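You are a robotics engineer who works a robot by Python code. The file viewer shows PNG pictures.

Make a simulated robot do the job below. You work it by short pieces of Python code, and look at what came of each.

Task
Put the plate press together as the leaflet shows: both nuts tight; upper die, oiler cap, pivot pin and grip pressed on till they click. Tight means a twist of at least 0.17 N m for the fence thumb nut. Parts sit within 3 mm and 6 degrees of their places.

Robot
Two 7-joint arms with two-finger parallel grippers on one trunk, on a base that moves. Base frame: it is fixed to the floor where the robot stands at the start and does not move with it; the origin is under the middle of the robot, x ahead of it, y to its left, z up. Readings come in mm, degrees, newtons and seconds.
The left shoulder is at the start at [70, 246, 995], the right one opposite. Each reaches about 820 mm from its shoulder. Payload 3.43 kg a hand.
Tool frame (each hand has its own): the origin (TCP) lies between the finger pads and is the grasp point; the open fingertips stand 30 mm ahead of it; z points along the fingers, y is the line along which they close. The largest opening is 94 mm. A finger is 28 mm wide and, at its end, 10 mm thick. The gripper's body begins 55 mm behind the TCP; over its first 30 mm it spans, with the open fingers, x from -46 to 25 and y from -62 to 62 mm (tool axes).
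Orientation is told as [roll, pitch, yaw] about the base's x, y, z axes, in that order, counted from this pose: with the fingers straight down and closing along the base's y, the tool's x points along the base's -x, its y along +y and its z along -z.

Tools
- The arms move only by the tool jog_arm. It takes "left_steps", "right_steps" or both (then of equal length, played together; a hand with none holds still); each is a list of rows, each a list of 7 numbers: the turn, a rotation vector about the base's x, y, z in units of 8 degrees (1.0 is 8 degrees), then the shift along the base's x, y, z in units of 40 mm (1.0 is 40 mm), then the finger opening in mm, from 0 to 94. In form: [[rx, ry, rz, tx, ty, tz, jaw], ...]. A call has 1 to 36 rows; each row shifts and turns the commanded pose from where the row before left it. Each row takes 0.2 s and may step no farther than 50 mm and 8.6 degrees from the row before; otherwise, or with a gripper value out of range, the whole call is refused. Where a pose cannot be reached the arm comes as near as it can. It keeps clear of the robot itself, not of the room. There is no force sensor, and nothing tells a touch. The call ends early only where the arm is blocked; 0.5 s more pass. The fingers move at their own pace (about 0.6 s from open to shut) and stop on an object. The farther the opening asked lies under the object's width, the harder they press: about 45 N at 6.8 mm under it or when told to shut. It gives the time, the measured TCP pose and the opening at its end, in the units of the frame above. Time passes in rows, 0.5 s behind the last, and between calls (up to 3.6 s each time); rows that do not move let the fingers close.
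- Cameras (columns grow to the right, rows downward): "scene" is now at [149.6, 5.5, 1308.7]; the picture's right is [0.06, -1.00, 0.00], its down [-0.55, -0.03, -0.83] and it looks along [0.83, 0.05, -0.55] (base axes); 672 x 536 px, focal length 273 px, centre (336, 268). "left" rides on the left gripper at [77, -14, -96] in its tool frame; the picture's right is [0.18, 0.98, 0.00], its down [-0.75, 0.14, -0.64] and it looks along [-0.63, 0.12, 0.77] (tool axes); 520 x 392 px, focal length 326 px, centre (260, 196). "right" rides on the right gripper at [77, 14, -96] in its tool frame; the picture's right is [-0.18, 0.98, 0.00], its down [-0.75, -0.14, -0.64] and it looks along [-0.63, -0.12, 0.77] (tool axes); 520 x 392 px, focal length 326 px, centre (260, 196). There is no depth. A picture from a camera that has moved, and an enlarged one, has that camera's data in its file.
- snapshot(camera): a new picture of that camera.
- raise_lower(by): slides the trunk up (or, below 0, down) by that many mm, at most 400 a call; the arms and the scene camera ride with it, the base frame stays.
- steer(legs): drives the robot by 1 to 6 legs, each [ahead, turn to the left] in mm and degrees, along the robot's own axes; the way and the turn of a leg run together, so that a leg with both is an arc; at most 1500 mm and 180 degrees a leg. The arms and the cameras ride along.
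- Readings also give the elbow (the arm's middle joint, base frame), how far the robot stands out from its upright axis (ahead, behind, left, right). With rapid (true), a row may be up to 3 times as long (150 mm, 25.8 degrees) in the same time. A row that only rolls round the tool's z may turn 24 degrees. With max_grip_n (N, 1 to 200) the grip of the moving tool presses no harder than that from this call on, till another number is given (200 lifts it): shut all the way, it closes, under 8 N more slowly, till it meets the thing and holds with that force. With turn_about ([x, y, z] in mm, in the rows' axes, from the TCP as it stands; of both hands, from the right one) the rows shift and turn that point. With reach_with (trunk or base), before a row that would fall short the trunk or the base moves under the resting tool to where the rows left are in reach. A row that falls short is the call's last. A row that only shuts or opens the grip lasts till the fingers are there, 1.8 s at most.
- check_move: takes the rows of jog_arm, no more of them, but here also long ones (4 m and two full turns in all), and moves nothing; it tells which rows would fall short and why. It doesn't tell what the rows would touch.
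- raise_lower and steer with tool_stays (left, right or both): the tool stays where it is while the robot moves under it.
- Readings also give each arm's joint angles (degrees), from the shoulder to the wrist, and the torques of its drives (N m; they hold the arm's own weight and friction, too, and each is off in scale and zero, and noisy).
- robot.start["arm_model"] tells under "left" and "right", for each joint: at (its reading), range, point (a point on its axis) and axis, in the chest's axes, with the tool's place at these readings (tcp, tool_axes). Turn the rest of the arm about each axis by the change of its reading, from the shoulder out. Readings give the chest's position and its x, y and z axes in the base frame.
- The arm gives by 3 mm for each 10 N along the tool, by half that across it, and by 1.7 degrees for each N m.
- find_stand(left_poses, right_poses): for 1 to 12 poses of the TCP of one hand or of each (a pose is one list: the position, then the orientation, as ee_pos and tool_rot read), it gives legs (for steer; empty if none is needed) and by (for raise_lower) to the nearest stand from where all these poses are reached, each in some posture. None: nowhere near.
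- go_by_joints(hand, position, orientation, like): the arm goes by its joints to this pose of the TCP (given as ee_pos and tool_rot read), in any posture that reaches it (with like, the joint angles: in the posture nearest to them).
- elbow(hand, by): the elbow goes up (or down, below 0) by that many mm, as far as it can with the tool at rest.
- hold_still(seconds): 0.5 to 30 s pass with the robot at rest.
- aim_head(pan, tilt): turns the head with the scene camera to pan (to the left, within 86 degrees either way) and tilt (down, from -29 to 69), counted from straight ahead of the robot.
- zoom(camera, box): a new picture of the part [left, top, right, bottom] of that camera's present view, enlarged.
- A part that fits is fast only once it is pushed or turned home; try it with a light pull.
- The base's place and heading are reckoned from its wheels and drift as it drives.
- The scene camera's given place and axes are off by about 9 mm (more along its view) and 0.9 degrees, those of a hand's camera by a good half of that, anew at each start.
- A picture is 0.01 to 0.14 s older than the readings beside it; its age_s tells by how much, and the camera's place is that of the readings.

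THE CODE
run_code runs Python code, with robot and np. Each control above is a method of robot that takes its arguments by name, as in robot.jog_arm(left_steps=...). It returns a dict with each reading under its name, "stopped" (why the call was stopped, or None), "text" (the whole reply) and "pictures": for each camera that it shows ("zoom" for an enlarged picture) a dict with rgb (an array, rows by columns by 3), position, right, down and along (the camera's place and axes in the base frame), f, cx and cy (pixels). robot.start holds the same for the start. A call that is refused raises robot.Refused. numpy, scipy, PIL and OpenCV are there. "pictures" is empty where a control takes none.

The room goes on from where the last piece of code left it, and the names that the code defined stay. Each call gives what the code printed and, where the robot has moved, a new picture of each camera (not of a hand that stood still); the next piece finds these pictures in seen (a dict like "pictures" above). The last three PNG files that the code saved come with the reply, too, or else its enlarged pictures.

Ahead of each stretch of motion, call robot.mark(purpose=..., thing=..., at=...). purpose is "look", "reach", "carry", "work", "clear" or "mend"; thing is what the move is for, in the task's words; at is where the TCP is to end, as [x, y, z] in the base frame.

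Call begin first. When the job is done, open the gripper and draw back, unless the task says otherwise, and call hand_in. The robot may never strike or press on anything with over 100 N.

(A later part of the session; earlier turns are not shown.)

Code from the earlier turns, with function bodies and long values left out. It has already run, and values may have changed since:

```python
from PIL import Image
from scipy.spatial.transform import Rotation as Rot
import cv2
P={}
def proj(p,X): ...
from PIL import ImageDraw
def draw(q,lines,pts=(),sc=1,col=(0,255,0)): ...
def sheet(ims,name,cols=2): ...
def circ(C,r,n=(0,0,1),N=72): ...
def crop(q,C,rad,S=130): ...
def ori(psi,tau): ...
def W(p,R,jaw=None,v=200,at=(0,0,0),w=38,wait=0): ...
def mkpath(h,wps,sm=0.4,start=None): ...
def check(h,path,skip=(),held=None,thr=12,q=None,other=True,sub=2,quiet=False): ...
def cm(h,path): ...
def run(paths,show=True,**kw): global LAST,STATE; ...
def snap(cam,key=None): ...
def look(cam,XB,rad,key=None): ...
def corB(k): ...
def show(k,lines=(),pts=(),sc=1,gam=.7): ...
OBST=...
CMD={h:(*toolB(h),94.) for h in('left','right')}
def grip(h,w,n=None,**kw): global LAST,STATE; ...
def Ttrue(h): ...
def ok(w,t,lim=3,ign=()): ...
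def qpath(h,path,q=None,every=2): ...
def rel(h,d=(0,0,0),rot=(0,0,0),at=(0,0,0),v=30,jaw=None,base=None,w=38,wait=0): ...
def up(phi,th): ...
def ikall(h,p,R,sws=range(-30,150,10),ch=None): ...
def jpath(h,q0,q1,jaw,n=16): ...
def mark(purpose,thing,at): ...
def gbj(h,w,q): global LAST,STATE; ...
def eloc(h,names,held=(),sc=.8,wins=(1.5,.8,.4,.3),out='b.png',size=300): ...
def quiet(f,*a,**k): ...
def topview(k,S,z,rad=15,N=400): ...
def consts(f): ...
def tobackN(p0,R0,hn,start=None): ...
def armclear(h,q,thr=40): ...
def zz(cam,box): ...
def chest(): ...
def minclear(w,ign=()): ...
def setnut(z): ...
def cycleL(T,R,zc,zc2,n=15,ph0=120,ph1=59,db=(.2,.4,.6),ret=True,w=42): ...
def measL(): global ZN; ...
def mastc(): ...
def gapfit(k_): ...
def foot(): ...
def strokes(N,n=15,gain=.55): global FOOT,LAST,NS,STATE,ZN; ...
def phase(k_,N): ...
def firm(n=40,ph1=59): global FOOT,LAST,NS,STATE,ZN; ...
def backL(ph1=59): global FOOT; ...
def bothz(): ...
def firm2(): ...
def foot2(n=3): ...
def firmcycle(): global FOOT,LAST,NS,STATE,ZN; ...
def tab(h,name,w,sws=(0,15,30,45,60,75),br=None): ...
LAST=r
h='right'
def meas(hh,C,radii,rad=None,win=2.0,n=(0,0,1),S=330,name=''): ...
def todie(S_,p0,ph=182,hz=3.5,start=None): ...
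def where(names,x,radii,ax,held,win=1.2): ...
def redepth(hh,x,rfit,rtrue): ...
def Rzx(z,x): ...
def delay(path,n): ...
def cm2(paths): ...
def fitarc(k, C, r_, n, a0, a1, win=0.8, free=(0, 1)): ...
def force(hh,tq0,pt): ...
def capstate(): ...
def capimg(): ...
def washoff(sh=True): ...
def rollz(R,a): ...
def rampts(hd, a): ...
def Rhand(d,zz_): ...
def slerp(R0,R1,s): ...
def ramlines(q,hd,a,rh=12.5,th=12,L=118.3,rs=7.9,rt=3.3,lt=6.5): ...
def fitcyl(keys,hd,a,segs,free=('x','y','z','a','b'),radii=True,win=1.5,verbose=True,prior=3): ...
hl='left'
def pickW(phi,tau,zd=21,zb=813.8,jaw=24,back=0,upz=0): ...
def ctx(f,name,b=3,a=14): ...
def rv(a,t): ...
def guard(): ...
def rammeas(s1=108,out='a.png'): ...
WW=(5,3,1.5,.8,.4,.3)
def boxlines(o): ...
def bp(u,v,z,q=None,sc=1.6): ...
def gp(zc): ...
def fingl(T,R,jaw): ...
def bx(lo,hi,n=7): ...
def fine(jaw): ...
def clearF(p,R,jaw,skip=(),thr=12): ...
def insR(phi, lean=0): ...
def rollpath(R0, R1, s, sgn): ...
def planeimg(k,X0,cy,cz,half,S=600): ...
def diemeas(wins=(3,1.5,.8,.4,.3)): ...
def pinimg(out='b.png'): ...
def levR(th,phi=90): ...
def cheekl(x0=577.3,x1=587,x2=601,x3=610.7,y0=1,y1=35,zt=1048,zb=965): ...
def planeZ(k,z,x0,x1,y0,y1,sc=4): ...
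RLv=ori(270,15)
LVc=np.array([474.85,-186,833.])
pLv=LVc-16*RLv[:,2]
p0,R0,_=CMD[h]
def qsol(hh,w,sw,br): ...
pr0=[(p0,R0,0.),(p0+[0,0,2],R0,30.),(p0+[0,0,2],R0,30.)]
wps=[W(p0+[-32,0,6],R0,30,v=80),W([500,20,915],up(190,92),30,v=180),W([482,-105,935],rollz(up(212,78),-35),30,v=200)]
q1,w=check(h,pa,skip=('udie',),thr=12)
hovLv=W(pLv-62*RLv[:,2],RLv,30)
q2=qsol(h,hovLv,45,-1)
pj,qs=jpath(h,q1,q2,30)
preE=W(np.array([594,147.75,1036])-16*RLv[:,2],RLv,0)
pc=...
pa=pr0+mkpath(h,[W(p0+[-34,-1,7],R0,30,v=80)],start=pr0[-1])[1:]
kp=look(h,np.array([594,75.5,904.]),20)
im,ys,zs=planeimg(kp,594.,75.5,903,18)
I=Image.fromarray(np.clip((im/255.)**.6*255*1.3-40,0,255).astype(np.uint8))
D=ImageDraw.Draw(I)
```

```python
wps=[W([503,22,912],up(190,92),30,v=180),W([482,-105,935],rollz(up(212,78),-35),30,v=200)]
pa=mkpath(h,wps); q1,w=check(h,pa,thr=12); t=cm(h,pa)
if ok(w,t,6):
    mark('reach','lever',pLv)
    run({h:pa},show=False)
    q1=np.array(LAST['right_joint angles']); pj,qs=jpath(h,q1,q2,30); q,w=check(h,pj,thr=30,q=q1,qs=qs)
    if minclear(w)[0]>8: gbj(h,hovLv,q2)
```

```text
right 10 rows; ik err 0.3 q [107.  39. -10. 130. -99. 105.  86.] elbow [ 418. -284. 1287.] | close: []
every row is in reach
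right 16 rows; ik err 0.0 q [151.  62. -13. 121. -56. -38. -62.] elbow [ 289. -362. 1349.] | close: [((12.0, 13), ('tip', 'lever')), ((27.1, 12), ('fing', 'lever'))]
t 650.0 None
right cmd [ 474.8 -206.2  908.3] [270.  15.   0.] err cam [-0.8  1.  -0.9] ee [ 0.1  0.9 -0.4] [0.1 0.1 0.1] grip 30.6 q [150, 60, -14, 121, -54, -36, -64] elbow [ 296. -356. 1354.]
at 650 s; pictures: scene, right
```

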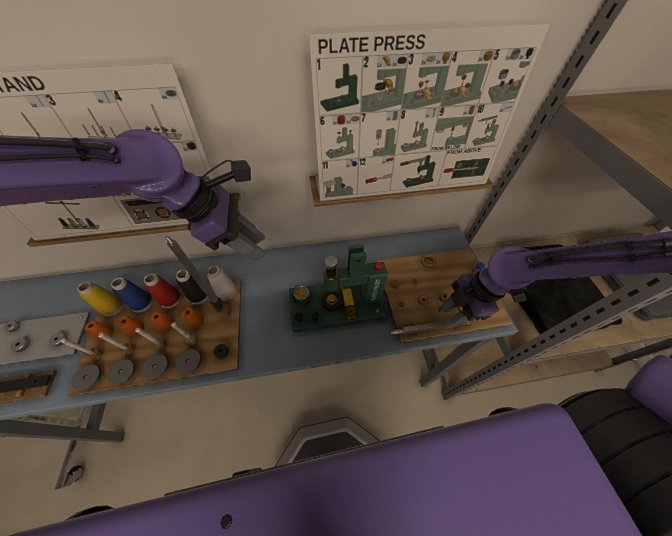

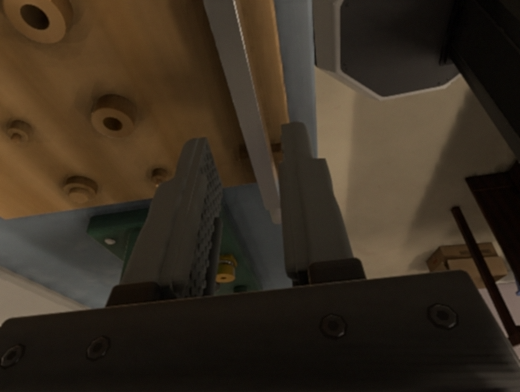

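```python
T,R=eloc(h,['h10','h11','holdL0','holdL1','nutF1'],out=None,wins=(3,1.5,.8,.4,.3))
def levl(hole,Rl=np.eye(3),hw=5.95):
    # lever outline; hole centre, Rl columns = thickness, length (to tang), up
    L=[]
    for z in (11,-11): L.append(np.array([[-hw,-12.5,z],[hw,-12.5,z],[hw,179.5,z],[-hw,179.5,z],[-hw,-12.5,z]]))
    L=[np.vstack([np.linspace(a,b,12) for a,b in zip(l,l[1:])]) for l in L]
    L+=[circ(np.array([-hw,0,0.]),4.3,(1,0,0)),circ(np.array([0,213.5,0.]),5,(0,1,0)),circ(np.array([0,179.5,0.]),5,(0,1,0))]
    return [l@Rl.T+hole for l in L]
k0=snap(h); k1=look(h,np.array([475,-110,840.]),50)
sheet([show(k0,levl(np.array([474.85,-276,833.])),sc=1.4),show(k1,levl(np.array([474.85,-276,833.])),sc=1.4)],'a.png')
```

```text
right eloc true-cmd [-0.76  0.19  0.25] [0.21 0.05 0.1 ] prior chi2 6.2 {'h10': (38, 0.03), 'h11': (59, 0.02), 'holdL0': (59, 0.09), 'holdL1': (59, 0.12), 'nutF1': (39, 0.04)}
at 650 s; pictures: a.png
```

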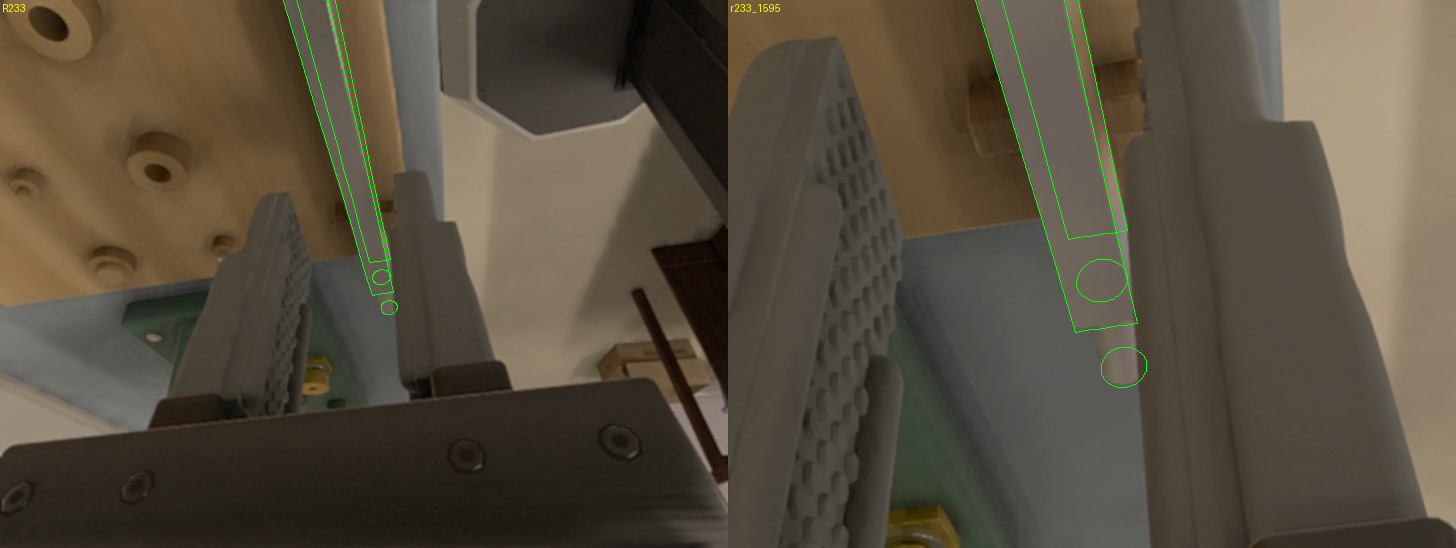

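```python
wg=W(pLv+[.5,0,0],RLv,24,v=70)
pr=mkpath(h,[wg]); q,w=check(h,pr,thr=6)
run({h:pr},show=False)
Tt,Rt=Ttrue(h); print(Tt-pLv)
T,R=eloc(h,['holdL0','holdL1','nutF0','nutF1','bd2P','capP'],out='c.png',wins=(3,1.5,.8,.4,.3)); print(T-pLv)
k0=snap(h); show(k0,levl(np.array([474.85,-276,833.])),sc=1.4).save('a.png')
```

```text
right 7 rows; ik err 0.2 q [128.  58.   0. 116. -63. -26. -60.] elbow [ 339. -347. 1319.] | close: [((3.8, 7), ('tip', 'tray')), ((5.6, 7), ('fing', 'lever')), ((5.6, 7), ('tip', 'lever'))]
[-1.811  1.628  1.196]
nutF0 hidden
capP hidden
right eloc true-cmd [-1.12  0.93  0.84] [-0.06 -0.03 -0.16] prior chi2 8.8 {'holdL0': (57, 0.05), 'holdL1': (59, 0.03), 'nutF1': (0, None), 'bd2P': (2, 0.01)}
[-0.622  0.927  0.844]
at 652 s; pictures: scene, right, c.png, a.png
```

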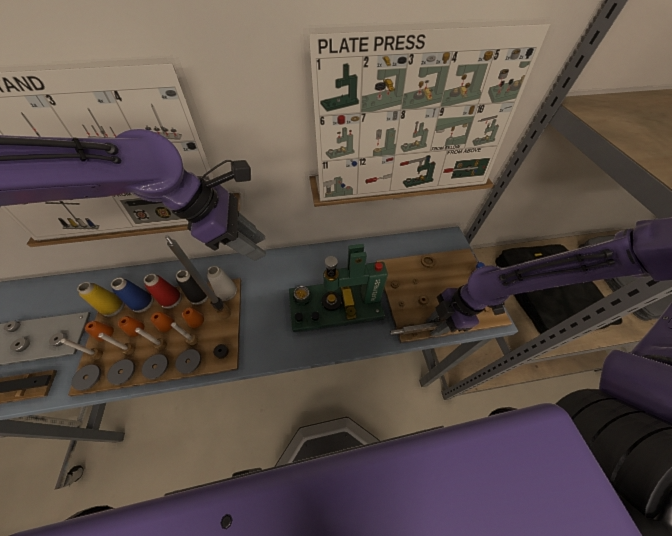

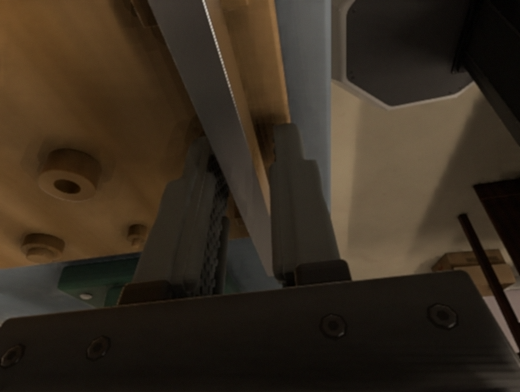

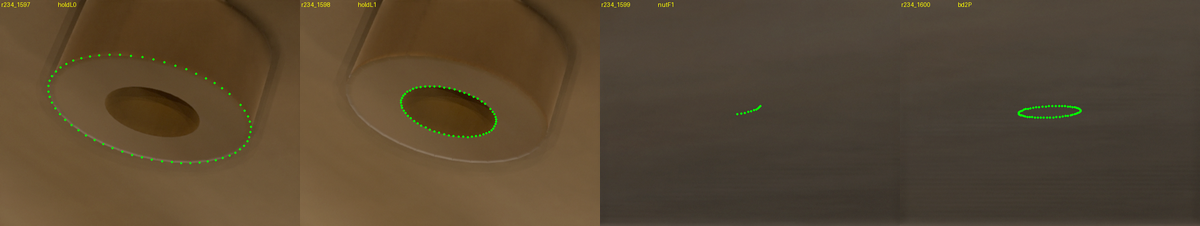

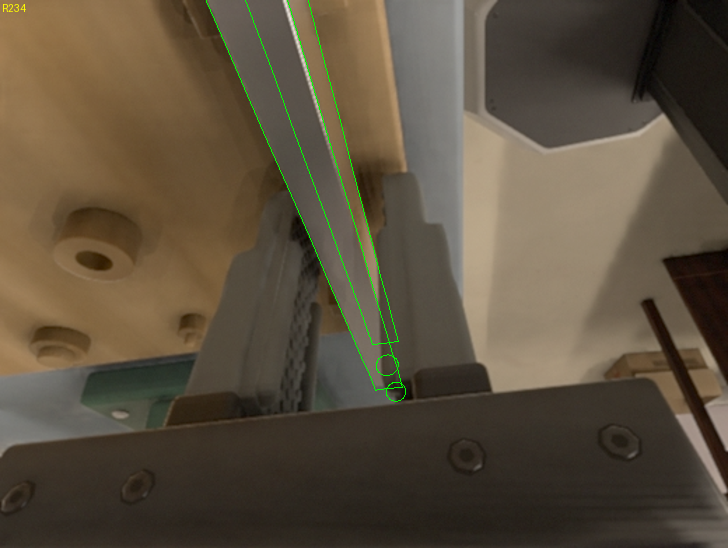

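```python
grip(h,0,45); print(LAST['right_grip_width'])
T,R=eloc(h,['holdL0','holdL1'],out=None,wins=(3,1.5,.8,.4,.3))
xH=R.T@(np.array([474.85,-276,833.])-T); xH[1]=0; RlT=R.T@np.eye(3); print(xH,RlT.round(3))
# lever axes in the tool: thickness along the closing axis exactly
e1=np.array([0,-1.,0]); e2=RlT[:,1]*[1,0,1]; e2/=np.linalg.norm(e2); RlT=np.stack([e1,e2,np.cross(e1,e2)],1); print(RlT.round(3))
heldLv=np.vstack([bx([-6,-12.5,-11],[6,179.5,11],5),bx([-5,179.5,-5],[5,213.5,5],3)])@RlT.T+xH
for k_ in ('lever','tang'): OBST.pop(k_,None)
Rp=RlT.T.copy()
BUSH=np.array([594,17.75,1032.85])
wr=[rel(h,[0,0,45],v=90),W([497,-190,1000],Rp,0,v=200,at=xH),W([535,5,1046],Rp,0,v=220,at=xH),W([575,56,1042],Rp,0,v=140,at=xH),W([594,55,1034.5],Rp,0,v=60,at=xH)]
pr=mkpath(h,wr); q,w=check(h,pr,held=heldLv,thr=25); t=cm(h,pr)
```

```text
t 652.7 None
right cmd [ 475.4 -190.1  848.5] [270.  15.   0.] err cam [-1.6  1.4  3.6] ee [-0.4 -0.2  3.7] [-0.2 -0.1 -0.1] grip 11.8 q [128, 57, -1, 116, -62, -25, -61] elbow [ 339. -344. 1322.]
11.8
right eloc true-cmd [-0.58  1.08  2.58] [-0.13 -0.14 -0.04] prior chi2 17.7 {'holdL0': (57, 0.08), 'holdL1': (59, 0.05)}
[88.656  0.    -4.875] [[-0.    -0.967 -0.257]
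 [-1.     0.001 -0.003]
 [ 0.003  0.257 -0.967]]
[[ 0.    -0.967 -0.257]
 [-1.     0.    -0.   ]
 [ 0.     0.257 -0.967]]
right 18 rows; ik err 0.1 q [130.  10.  40.  99. -21. -48. -29.] elbow [ 423. -130. 1420.] | close: [((-1.2, 1), ('held', 'lb1')), ((-1.0, 1), ('held', 'lb2')), ((1.4, 15), ('held', 'cheeks')), ((3.7, 18), ('held', 'ramP')), ((6.2, 1), ('tip', 'tray')), ((9.6, 1), ('held', 'tray')), ((17.0, 1), ('held', 'blk1')), ((18.1, 18), ('held', 'springP')), ((18.3, 1), ('tip', 'bench')), ((21.7, 1), ('held', 'bench')), ((23.6, 1), ('fing', 'tray'))]
every row is in reach
at 653 s; pictures: scene, right, 2732_zoom.png, 2733_zoom.png
```

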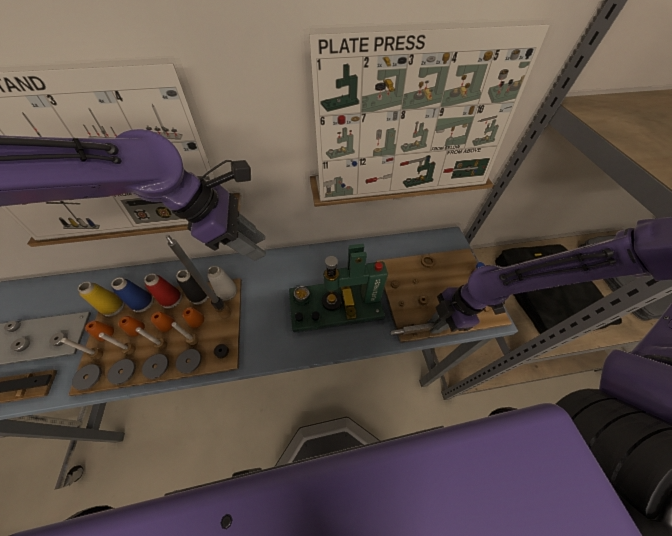

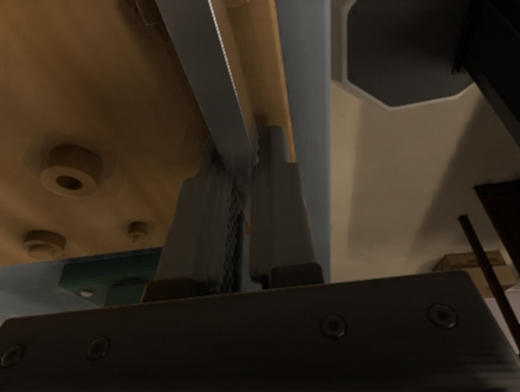

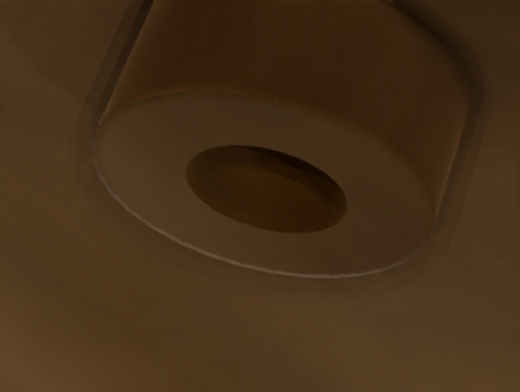

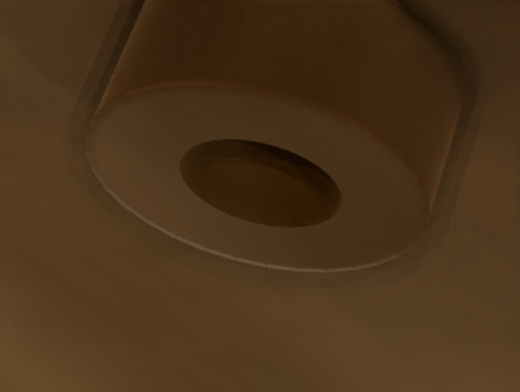

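```python
wr=[rel(h,[0,0,45],v=90),W([492,-180,1000],Rp,0,v=200,at=xH),W([525,25,1046],Rp,0,v=220,at=xH),W([562,62,1044],Rp,0,v=130,at=xH),W([594,57,1036],Rp,0,v=60,at=xH)]
pr=mkpath(h,wr); q,w=check(h,pr,held=heldLv,thr=25); t=cm(h,pr)
if ok(w,t,4,ign=('lb1','lb2')):
    mark('carry','lever',BUSH-Rp@xH)
    run({h:pr})
    Tt,Rt=Ttrue(h); hole=Tt+Rt@xH; print(hole,(Rt@RlT).round(4))
    ks1=look('scene',np.array([594,130,1035.]),140); show(ks1,levl(hole,Rt@RlT)+cheekl(),sc=1.6).save('a.png')
```

```text
right 19 rows; ik err 0.2 q [130.  10.  41.  99. -22. -49. -28.] elbow [ 424. -130. 1419.] | close: [((-1.2, 1), ('held', 'lb1')), ((-1.0, 1), ('held', 'lb2')), ((5.2, 19), ('held', 'ramP')), ((6.2, 1), ('tip', 'tray')), ((9.5, 19), ('held', 'cheeks')), ((9.6, 1), ('held', 'tray')), ((17.0, 1), ('held', 'blk1')), ((18.3, 1), ('tip', 'bench')), ((19.6, 19), ('held', 'springP')), ((21.7, 1), ('held', 'bench')), ((23.6, 1), ('fing', 'tray'))]
every row is in reach
t 657.0 chest z 1247.8
right cmd [ 594.   143.9 1054. ] [270.   14.9   0. ] err cam [-0.7  0.7 -1.3] ee [-0.2  0.4 -1.2] [ 0.2  0.1 -0.2] grip 11.9 q [131, 10, 40, 99, -21, -48, -29] elbow [ 423. -129. 1423.]
[ 592.916   57.77  1034.391] [[ 1.     0.004  0.002]
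 [-0.004  1.    -0.003]
 [-0.002  0.003  1.   ]]
at 657 s; pictures: scene, right, a.png
```

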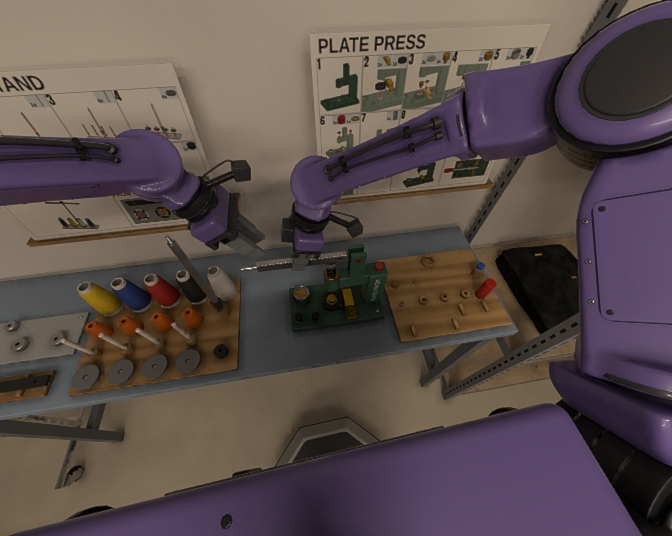

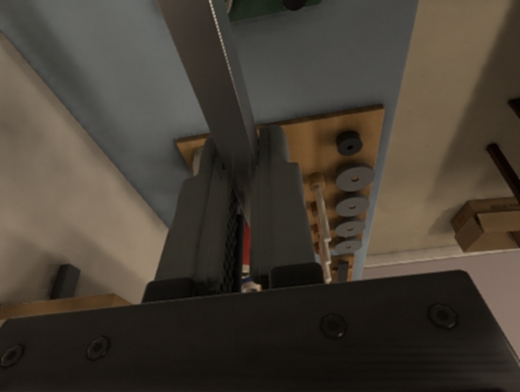

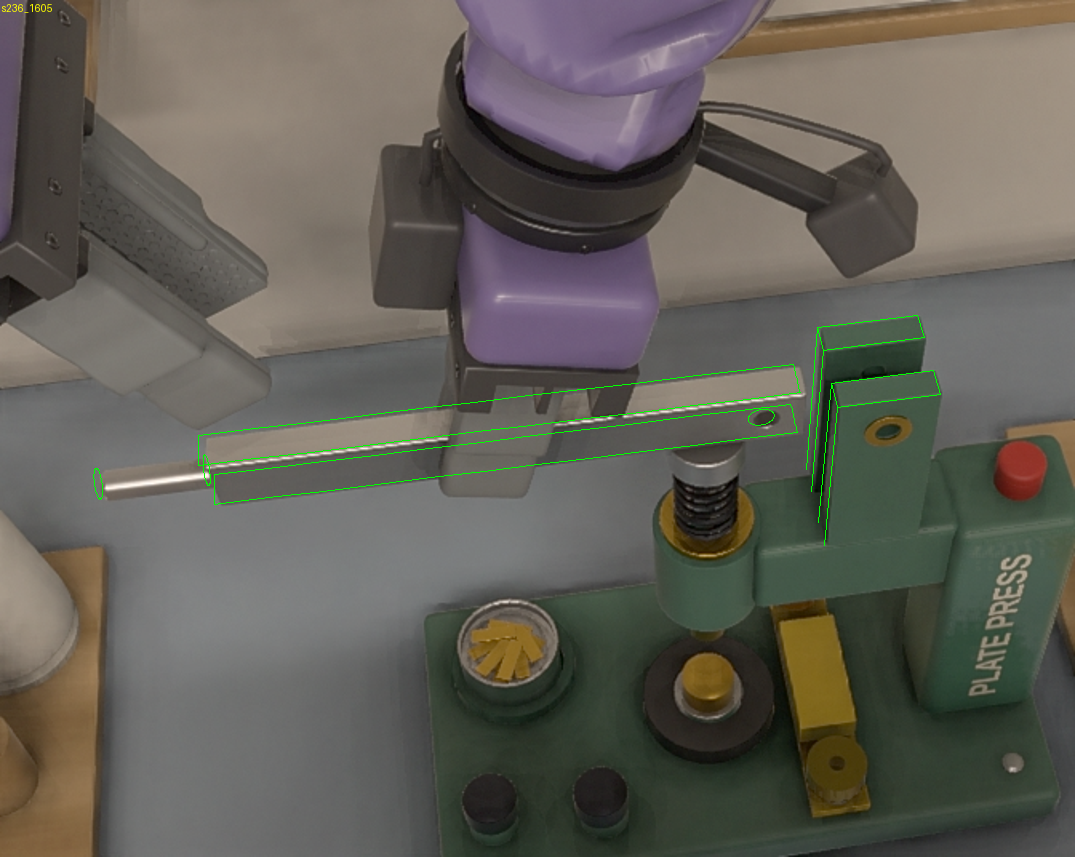

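```python
TLm,RLm=eloc(hl,['bd1P','bd2P','ring0','ring1','bwP0'],out='c.png',wins=WW)
k0=snap(hl); kr0=snap(h); Rl=Rt@RlT
ks2=look('scene',np.array([594,35,1035.]),40)
sheet([show(k0,levl(hole,Rl),sc=1.4),show(kr0,levl(hole,Rl),sc=1.4),draw(crop(corB(ks2),np.array([594,40,1035.]),45,540),levl(hole,Rl)+cheekl(577.5,587.2,600.8,610.5,1,34.6,1047.8)+[circ(np.array([576.3,17.75,1032.85]),8,(1,0,0))])],'a.png')
```

```text
bwP0 hidden
left eloc true-cmd [ 0.35 -0.11  0.21] [ 0.   -0.14  0.3 ] prior chi2 10.8 {'bd1P': (52, 0.06), 'bd2P': (27, 0.12), 'ring0': (52, 0.05), 'ring1': (19, 0.12)}
at 657 s; pictures: c.png, a.png
```

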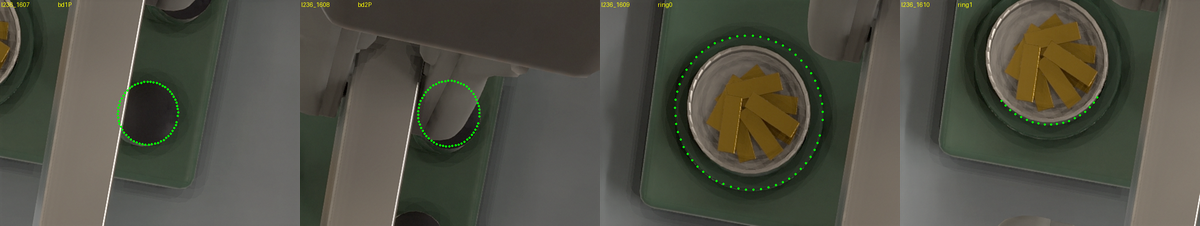

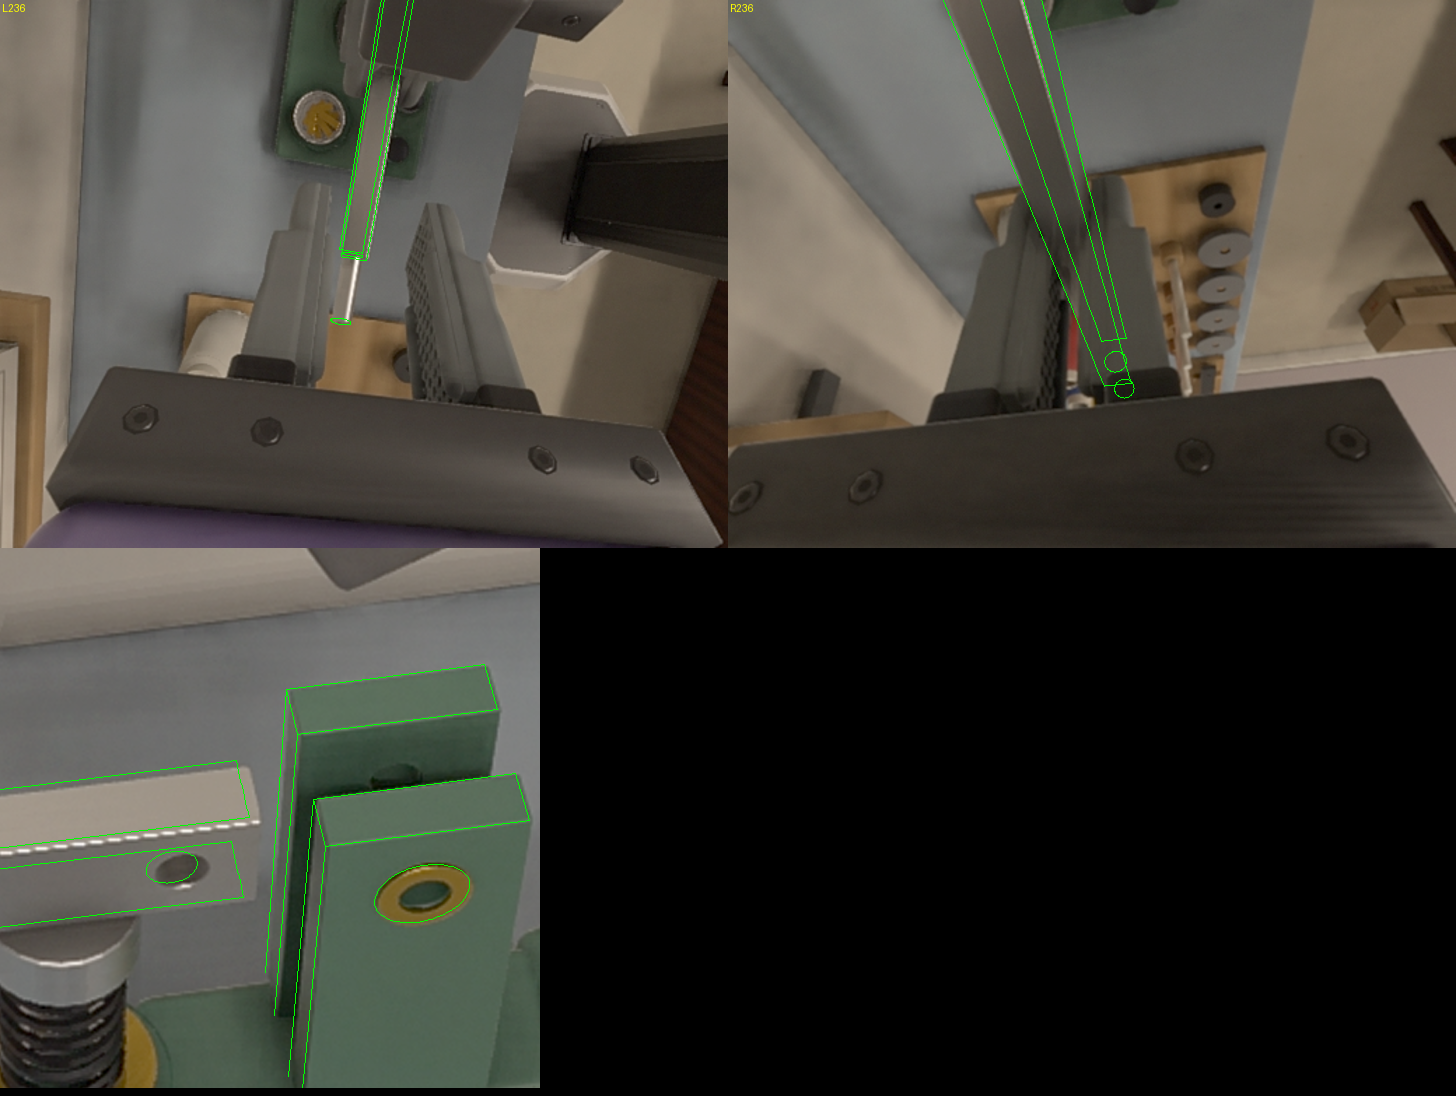

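```python
from scipy.optimize import least_squares
def fitedges(views,X0,R0,win=2.0,prior=(2,2,2,.5,.5,.5),shift={},verbose=True):
    """views: list of (key, [curves in body axes]); returns pose"""
    x=np.zeros(6);qs={k_:corB(k_) for k_,_ in views}
    def pose(x): return X0+x[:3],Rot.from_rotvec(np.radians(x[3:])).as_matrix()@R0
    for wi in (win,win/2,win/4):
        obs=[];X,Rm=pose(x)
        for k_,cs in views:
            q=qs[k_];g=cv2.GaussianBlur(P[k_]['rgb'].astype(np.float32),(0,0),1.);sh=np.array(shift.get(k_,(0,0,0)),float)
            for c_ in cs:
                pts=c_@Rm.T+X+sh;uv=proj(q,pts);t2=np.gradient(uv,axis=0);t2/=np.linalg.norm(t2,axis=1,keepdims=True)+1e-9;n2=np.stack([-t2[:,1],t2[:,0]],1);pm=q['f']/np.linalg.norm(pts-q['position'],axis=1)
                s=np.linspace(-1,1,41)[None]*np.maximum(wi*pm,1.5)[:,None];S_=(uv[:,None]+s[...,None]*n2[:,None]).astype(np.float32);st=cv2.remap(g,S_[...,0],S_[...,1],cv2.INTER_LINEAR);gr=np.linalg.norm(np.gradient(st,axis=1),axis=2);j=gr.argmax(1)
                o=(j>0)&(j<40)&(uv[:,0]>3)&(uv[:,1]>3)&(uv[:,0]<g.shape[1]-3)&(uv[:,1]<g.shape[0]-3);obs.append((k_,c_,sh,uv+s[np.arange(len(j)),j][:,None]*n2,n2,pm,o))
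        def res(x,parts=False):
            X,Rm=pose(x);L=[((((proj(qs[k_],c_@Rm.T+X+sh)-e)*n2).sum(1)/pm))[o] for k_,c_,sh,e,n2,pm,o in obs]
            return L if parts else np.concatenate([l/.3 for l in L]+[x/np.array(prior)])
        x=least_squares(res,x,loss='soft_l1').x
    if verbose: print('fit',pose(x)[0].round(2),'d',x.round(2),[round(float(np.median(l)),2) if len(l) else None for l in res(x,True)])
    return pose(x)
def seg(a,b,n=20): return np.linspace(np.array(a,float),np.array(b,float),n)
def sceneoff():
    k_=look('scene',np.array([594,18,1040.]),40)
    cs=[seg([610.5,4,1047.8],[610.5,32,1047.8]),seg([587.2,4,1047.8],[587.2,32,1047.8]),seg([602,34.6,1047.8],[609,34.6,1047.8],8),seg([602,1,1047.8],[609,1,1047.8],8),seg([579,1,1047.8],[586,1,1047.8],8),circ(np.array([576.3,17.75,1032.85]),8,(1,0,0))]
    X,_=fitedges([(k_,cs)],np.zeros(3),np.eye(3),win=1.2,prior=(2,2,.01,1e-5,1e-5,1e-5)); return X
so=sceneoff()
TLm,RLm=eloc(hl,['bd1P','ring0'],out=None,wins=(2,1,.5,.3))
kl1=look(hl,hole+[0,150,11],45); ks2=look('scene',np.array([594,65,1035.]),50); ks3=look('scene',np.array([594,215,1035.]),50)
hw=5.95
vs=[(ks2,[seg([hw,-10,11],[hw,30,11]),seg([-hw,-10,-11],[-hw,5,-11],8),seg([-4,-12.5,11],[4,-12.5,11],8),circ(np.array([-hw,0,0.]),4.3,(1,0,0),20)]),
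    (ks3,[seg([hw,120,11],[hw,175,11]),seg([-hw,120,-11],[-hw,175,-11]),seg([-4,179.5,11],[4,179.5,11],8)]),
    (kl1,[seg([hw,125,-11],[hw,170,-11]),seg([-hw,125,11],[-hw,175,11]),seg([-4,179.5,11],[4,179.5,11],8)])]
hole2,Rl2=fitedges(vs,hole+[0,-1.2,0],Rl,shift={ks2:so,ks3:so},prior=(2,2,2,.4,.3,.3))
sheet([draw(crop(corB(ks2),hole+[0,10,0],30,500),levl(hole2+so,Rl2)),draw(crop(corB(ks3),hole+[0,175,0],40,500),levl(hole2+so,Rl2)),draw(crop(corB(kl1),hole+[0,165,11],30,500),levl(hole2,Rl2))],'a.png',3)
```

```text
fit [-0.27 -0.47  0.  ] d [-0.27 -0.47  0.    0.   -0.   -0.  ] [-0.08, -0.29, 0.44, -0.09, -0.13, -0.0]
left eloc true-cmd [ 0.4 -0.2  0.1] [-0.01 -0.15  0.26] prior chi2 10.6 {'bd1P': (52, 0.08), 'ring0': (59, 0.05)}
fit [ 592.72   56.5  1033.68] d [-0.2  -0.07 -0.71 -0.06 -0.43  0.02] [0.2, -0.07, -0.23, 0.08, 0.1, -0.2, -0.25, 0.05, -0.03, 0.34]
at 657 s; pictures: a.png
```

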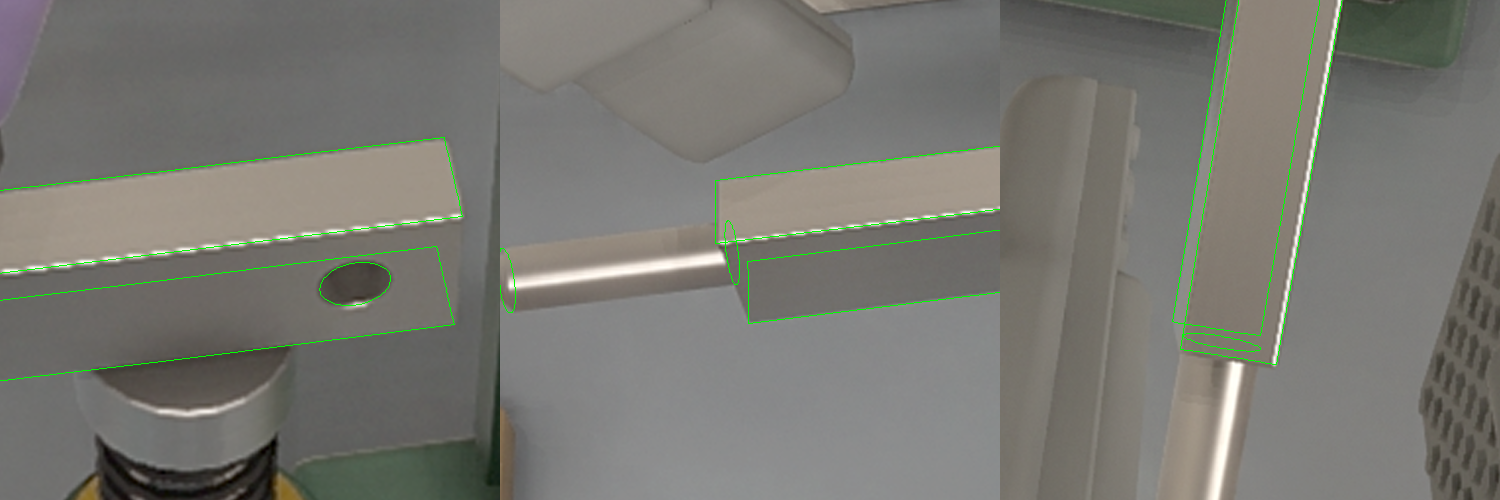

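```python
xH=xH+Rt.T@np.array([0,-1.25,-.7]); 
pr=mkpath(h,[rel(h,[1.15,-7,0],rot=(0,0,.2),at=xH,v=15)])
tqR0=np.array(LAST['right_joint torques'])
run({h:pr},show=False)
def levmeas(h0,Rl,useL=True,inslot=False,out='a.png',pri=(2,2,1,.3,.3,.3)):
    so=quiet(sceneoff)
    ks2=look('scene',h0+[0,15,0],50); ks3=look('scene',h0+[0,165,0],50)
    vs=[(ks2,[seg([hw,22,11],[hw,36,11],10),seg([-hw,25,-11],[-hw,40,-11],8)] if inslot else [seg([hw,-10,11],[hw,30,11]),seg([-hw,-10,-11],[-hw,5,-11],8),seg([-4,-12.5,11],[4,-12.5,11],8),circ(np.array([-hw,0,0.]),4.3,(1,0,0),20)]),
        (ks3,[seg([hw,130,11],[hw,175,11]),seg([-hw,130,-11],[-hw,175,-11]),seg([-4,179.5,11],[4,179.5,11],8)])]
    if useL:
        quiet(eloc,hl,['bd1P','ring0'],out=None,wins=(2,1,.5,.3)); kl1=look(hl,h0+[0,150,11],45)
        vs.append((kl1,[seg([hw,135,-11],[hw,170,-11]),seg([-hw,135,11],[-hw,175,11]),seg([-4,179.5,11],[4,179.5,11],8)]))
    hole2,Rl2=fitedges(vs,h0,Rl,shift={ks2:so,ks3:so},prior=pri,win=1.5); print('dir',Rl2[:,1].round(4))
    ims=[draw(crop(corB(ks2),h0+[0,5,0],34,500),levl(hole2+so,Rl2)),draw(crop(corB(ks3),h0+[0,175,0],40,500),levl(hole2+so,Rl2))]
    if useL: ims.append(draw(crop(corB(kl1),h0+[0,165,11],30,500),levl(hole2,Rl2)))
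    sheet(ims,out,3); return hole2,Rl2
Tt,Rt=Ttrue(h); print(Tt+Rt@xH)
hole2,Rl2=levmeas(Tt+Rt@xH,Rt@RlT)
```

```text
[ 594.04    50.692 1033.997]
fit [ 594.34   50.6  1034.16] d [ 0.3  -0.1   0.16  0.05 -0.51  0.01] [0.22, -0.14, -0.1, 0.08, 0.15, -0.24, -0.17, 0.09, -0.08, 0.21]
dir [0.002 1.    0.003]
at 658 s; pictures: scene, right, a.png
```

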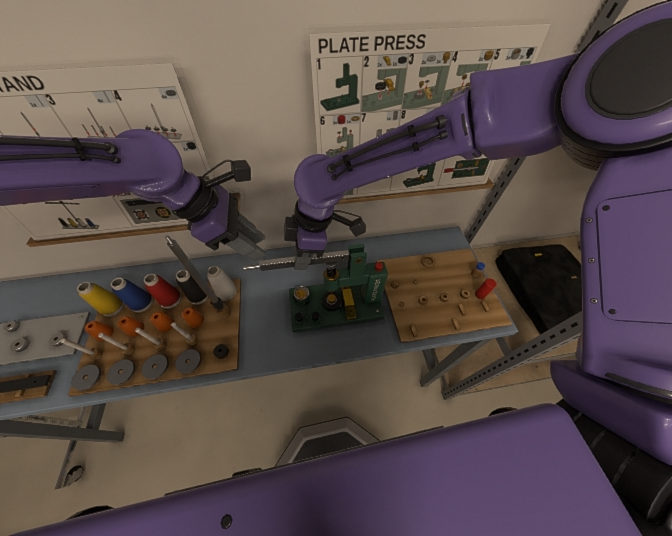

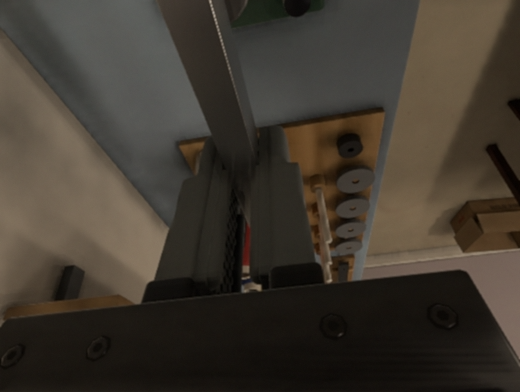

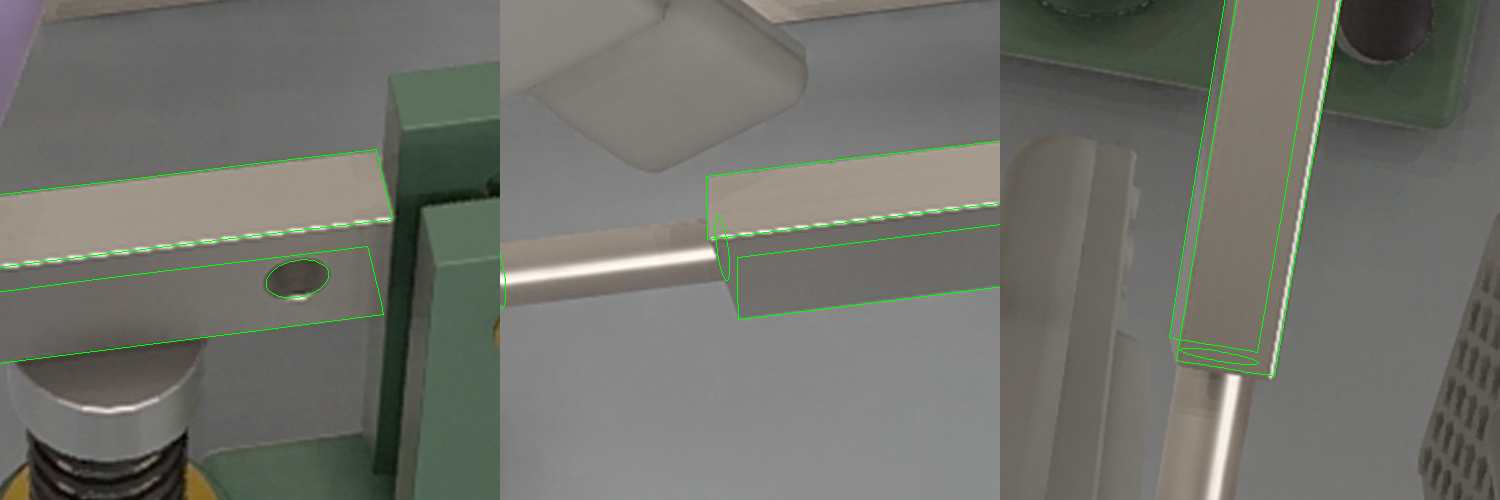

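```python
tqR0=np.array(LAST['right_joint torques'])
pr=mkpath(h,[rel(h,[-.15,-9,-.3],v=14)])
run({h:pr},show=False); Tt,Rt=Ttrue(h); hl_=Tt+Rt@xH; F=force(h,tqR0,Tt); print(hl_,F)
if hl_[1]<43.6 and abs(F[1])<7:
    pr=mkpath(h,[rel(h,[0,17.9-hl_[1],1033.0-hl_[2]],v=25)])
    run({h:pr},show=False); Tt,Rt=Ttrue(h); print(Tt+Rt@xH,force(h,tqR0,Tt))
hole2,Rl2=levmeas(Tt+Rt@xH,Rt@RlT,inslot=True)
```

```text
[ 595.454   47.197 1034.799] [ -0.8 -10.3  -0.6]
fit [ 595.53   47.39 1034.11] d [ 0.08  0.19 -0.69  0.   -0.62 -0.09] [0.13, -0.24, 0.16, -0.18, -0.12, 0.1, -0.06, 0.16]
dir [-0.009  1.     0.003]
at 660 s; pictures: scene, a.png
```

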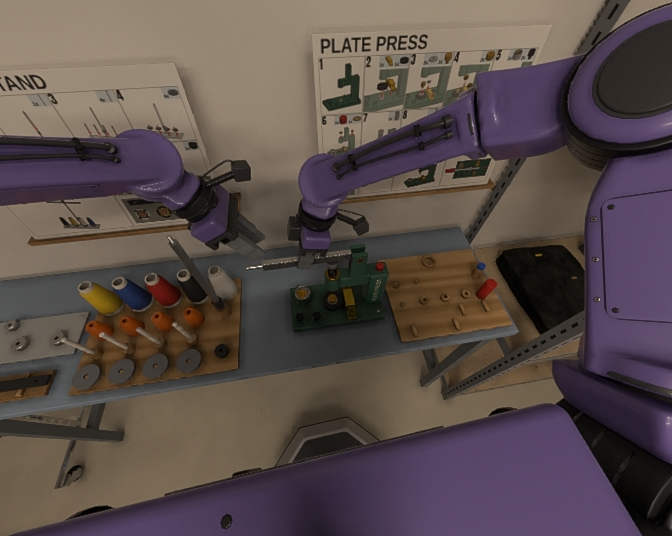

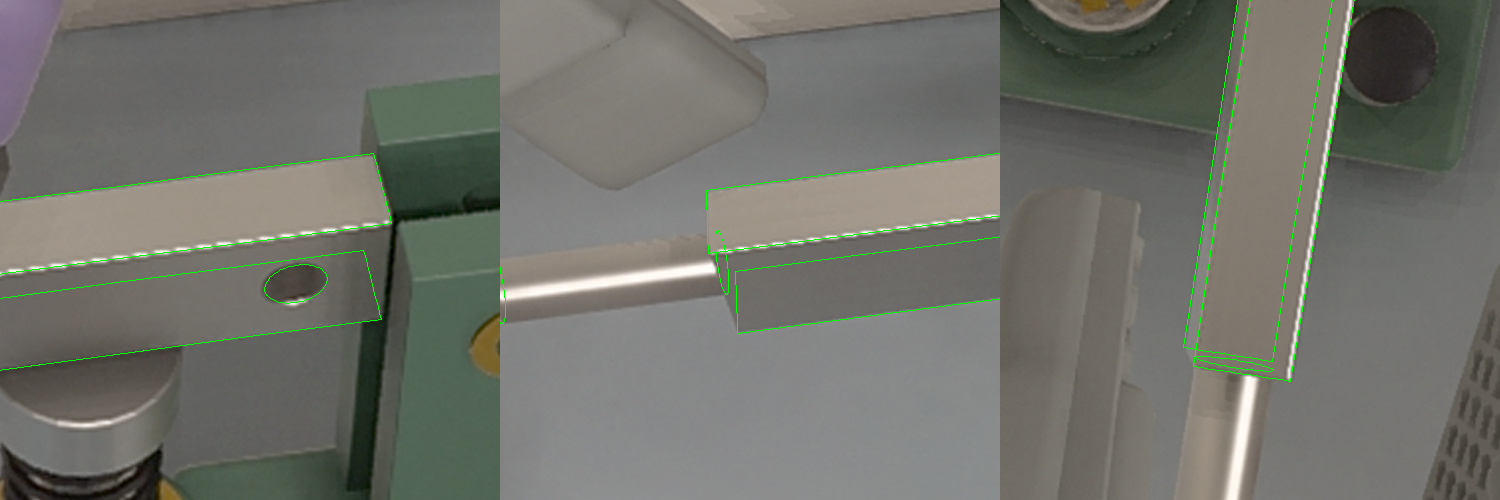

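```python
mark('mend','lever',BUSH-Rp@xH)
pr=mkpath(h,[rel(h,[-.9,6.4,0],v=14)])
run({h:pr},show=False); Tt,Rt=Ttrue(h); print(Tt+Rt@xH,force(h,tqR0,Tt), CMD[h][0]+CMD[h][1]@xH)
hole2,Rl2=levmeas(Tt+Rt@xH,Rt@RlT)
```

```text
[ 593.044   45.495 1033.992] [-0.5  0.1 -0.2] [ 594.106   46.148 1035.004]
fit [ 593.97   46.5  1034.1 ] d [ 0.92  1.    0.11  0.02 -0.46  0.11] [0.15, -0.11, -0.11, 0.06, 0.15, -0.23, -0.19, 0.1, -0.07, 0.09]
dir [-0.003  1.     0.002]
at 661 s; pictures: scene, left, a.png
```

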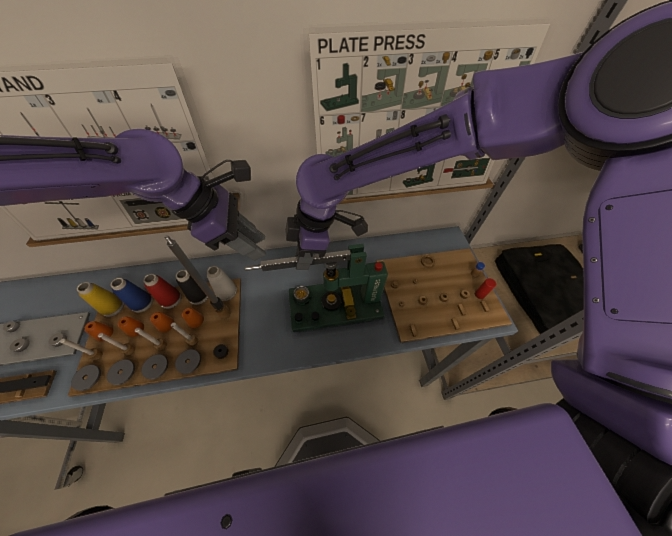

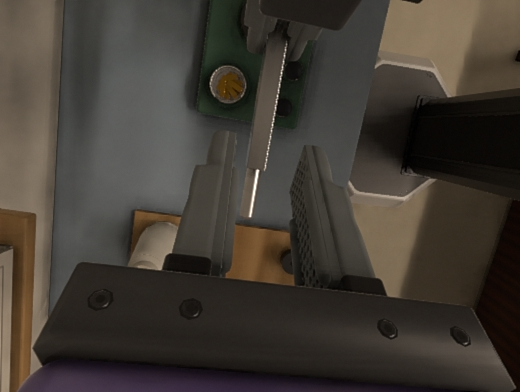

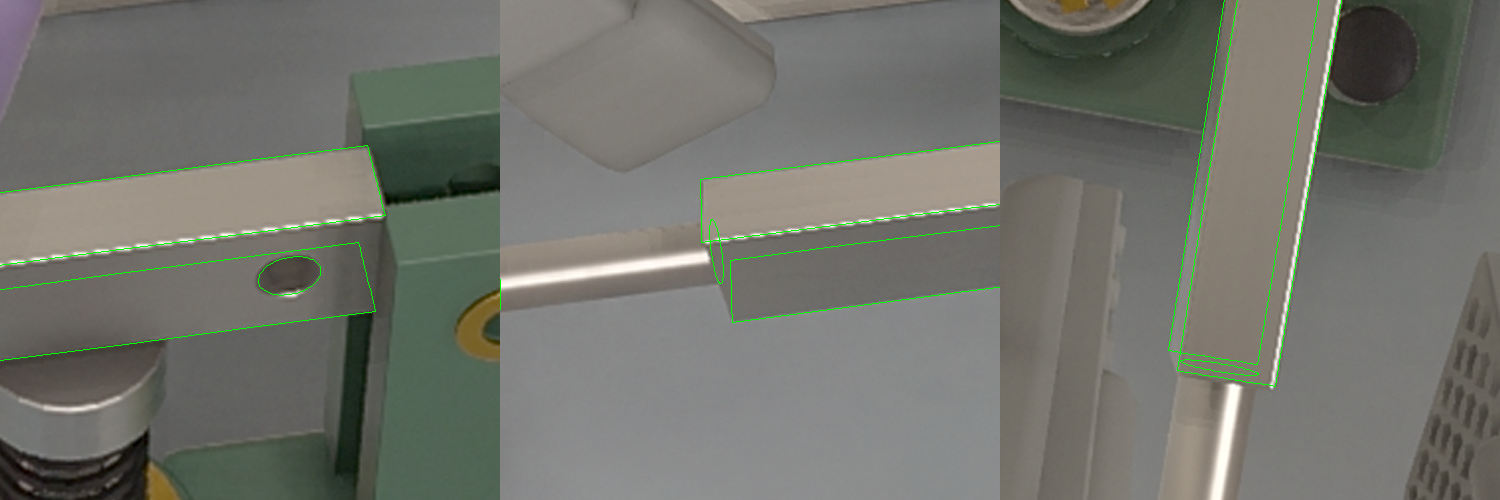

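```python
mark('carry','lever',BUSH-Rp@xH)
cmd0=CMD[h][0].copy()
pr=mkpath(h,[rel(h,[-.3,-7,-.2],v=14)])
run({h:pr},show=False); Tt,Rt=Ttrue(h); hl_=Tt+Rt@xH; F=force(h,tqR0,Tt); print(hl_,F)
if hl_[1]<42.5 and abs(F[1])<7:
    pr=mkpath(h,[rel(h,[0,17.9-hl_[1],-.7],v=25)])
    run({h:pr},show=False); Tt,Rt=Ttrue(h); print(Tt+Rt@xH,force(h,tqR0,Tt))
hole2,Rl2=levmeas(Tt+Rt@xH,Rt@RlT,inslot=True)
```

```text
[ 592.266   40.057 1034.047] [ 0.7  0.2 -0.7]
[ 593.16    18.538 1034.987] [-0.5  0.3 -0.6]
fit [ 593.17   18.09 1034.14] d [ 0.01 -0.45 -0.84 -0.13 -0.41 -0.06] [0.13, -0.25, 0.16, -0.21, -0.09, 0.09, -0.08, 0.15]
dir [-0.002  1.    -0.   ]
at 664 s; pictures: scene, right, a.png
```

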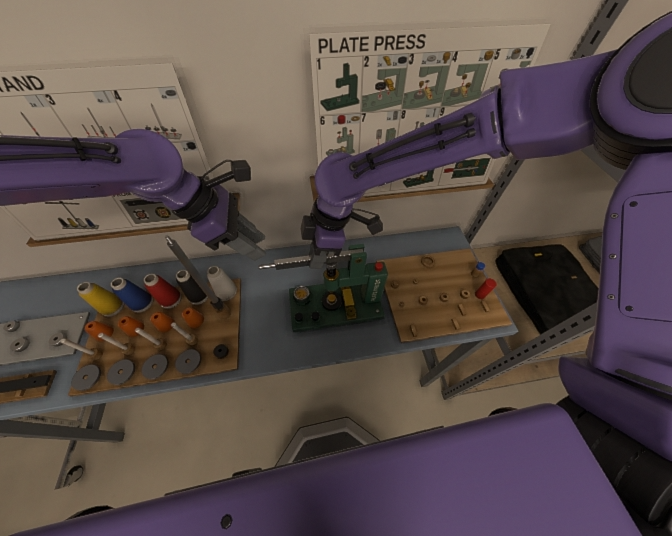

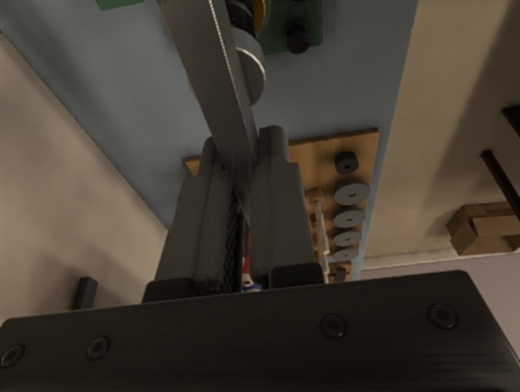

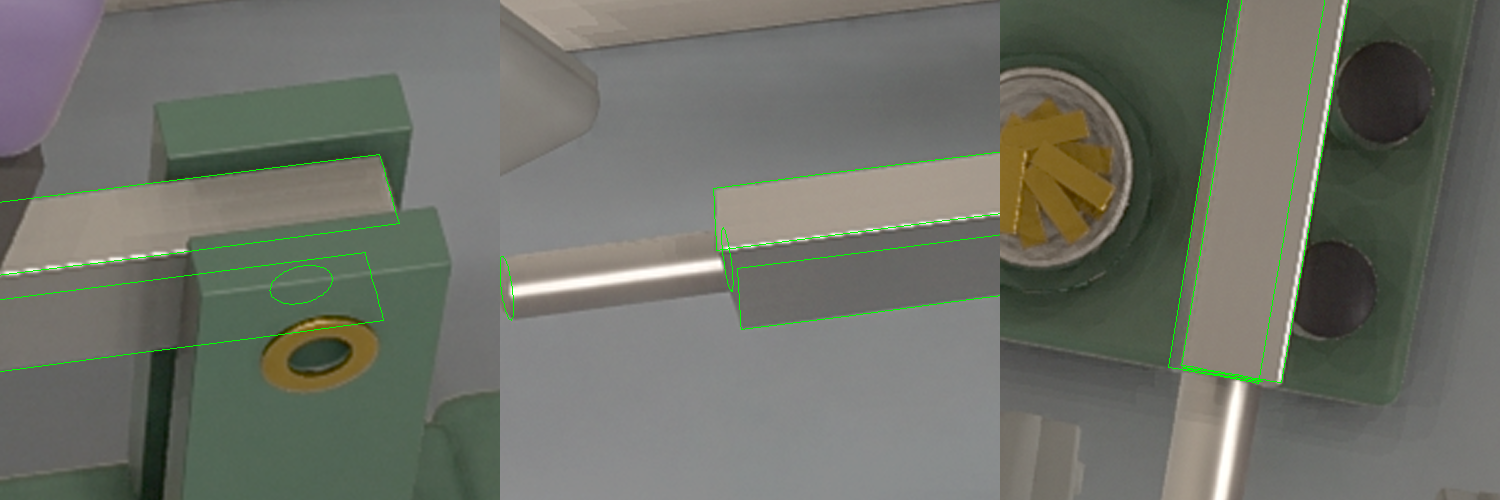

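```python
tqR0=np.array(LAST['right_joint torques'])
pr=mkpath(h,[rel(h,[.5,-.3,-1.2],rot=(-1.7,0,-.1),at=xH,v=8,w=4)])
run({h:pr},show=False); Tt,Rt=Ttrue(h); print(Tt+Rt@xH,force(h,tqR0,Tt))
hole2,Rl2=levmeas(Tt+Rt@xH,Rt@RlT,inslot=True)
```

```text
[ 595.485   18.408 1034.433] [ 0.5  1.1 -2.4]
fit [ 594.08   17.4  1034.03] d [-1.41 -1.01 -0.4  -0.03 -0.5   0.03] [0.16, -0.11, 0.17, -0.21, -0.14, 0.1, -0.05, 0.24]
dir [-0.004  1.    -0.031]
at 665 s; pictures: scene, a.png
```

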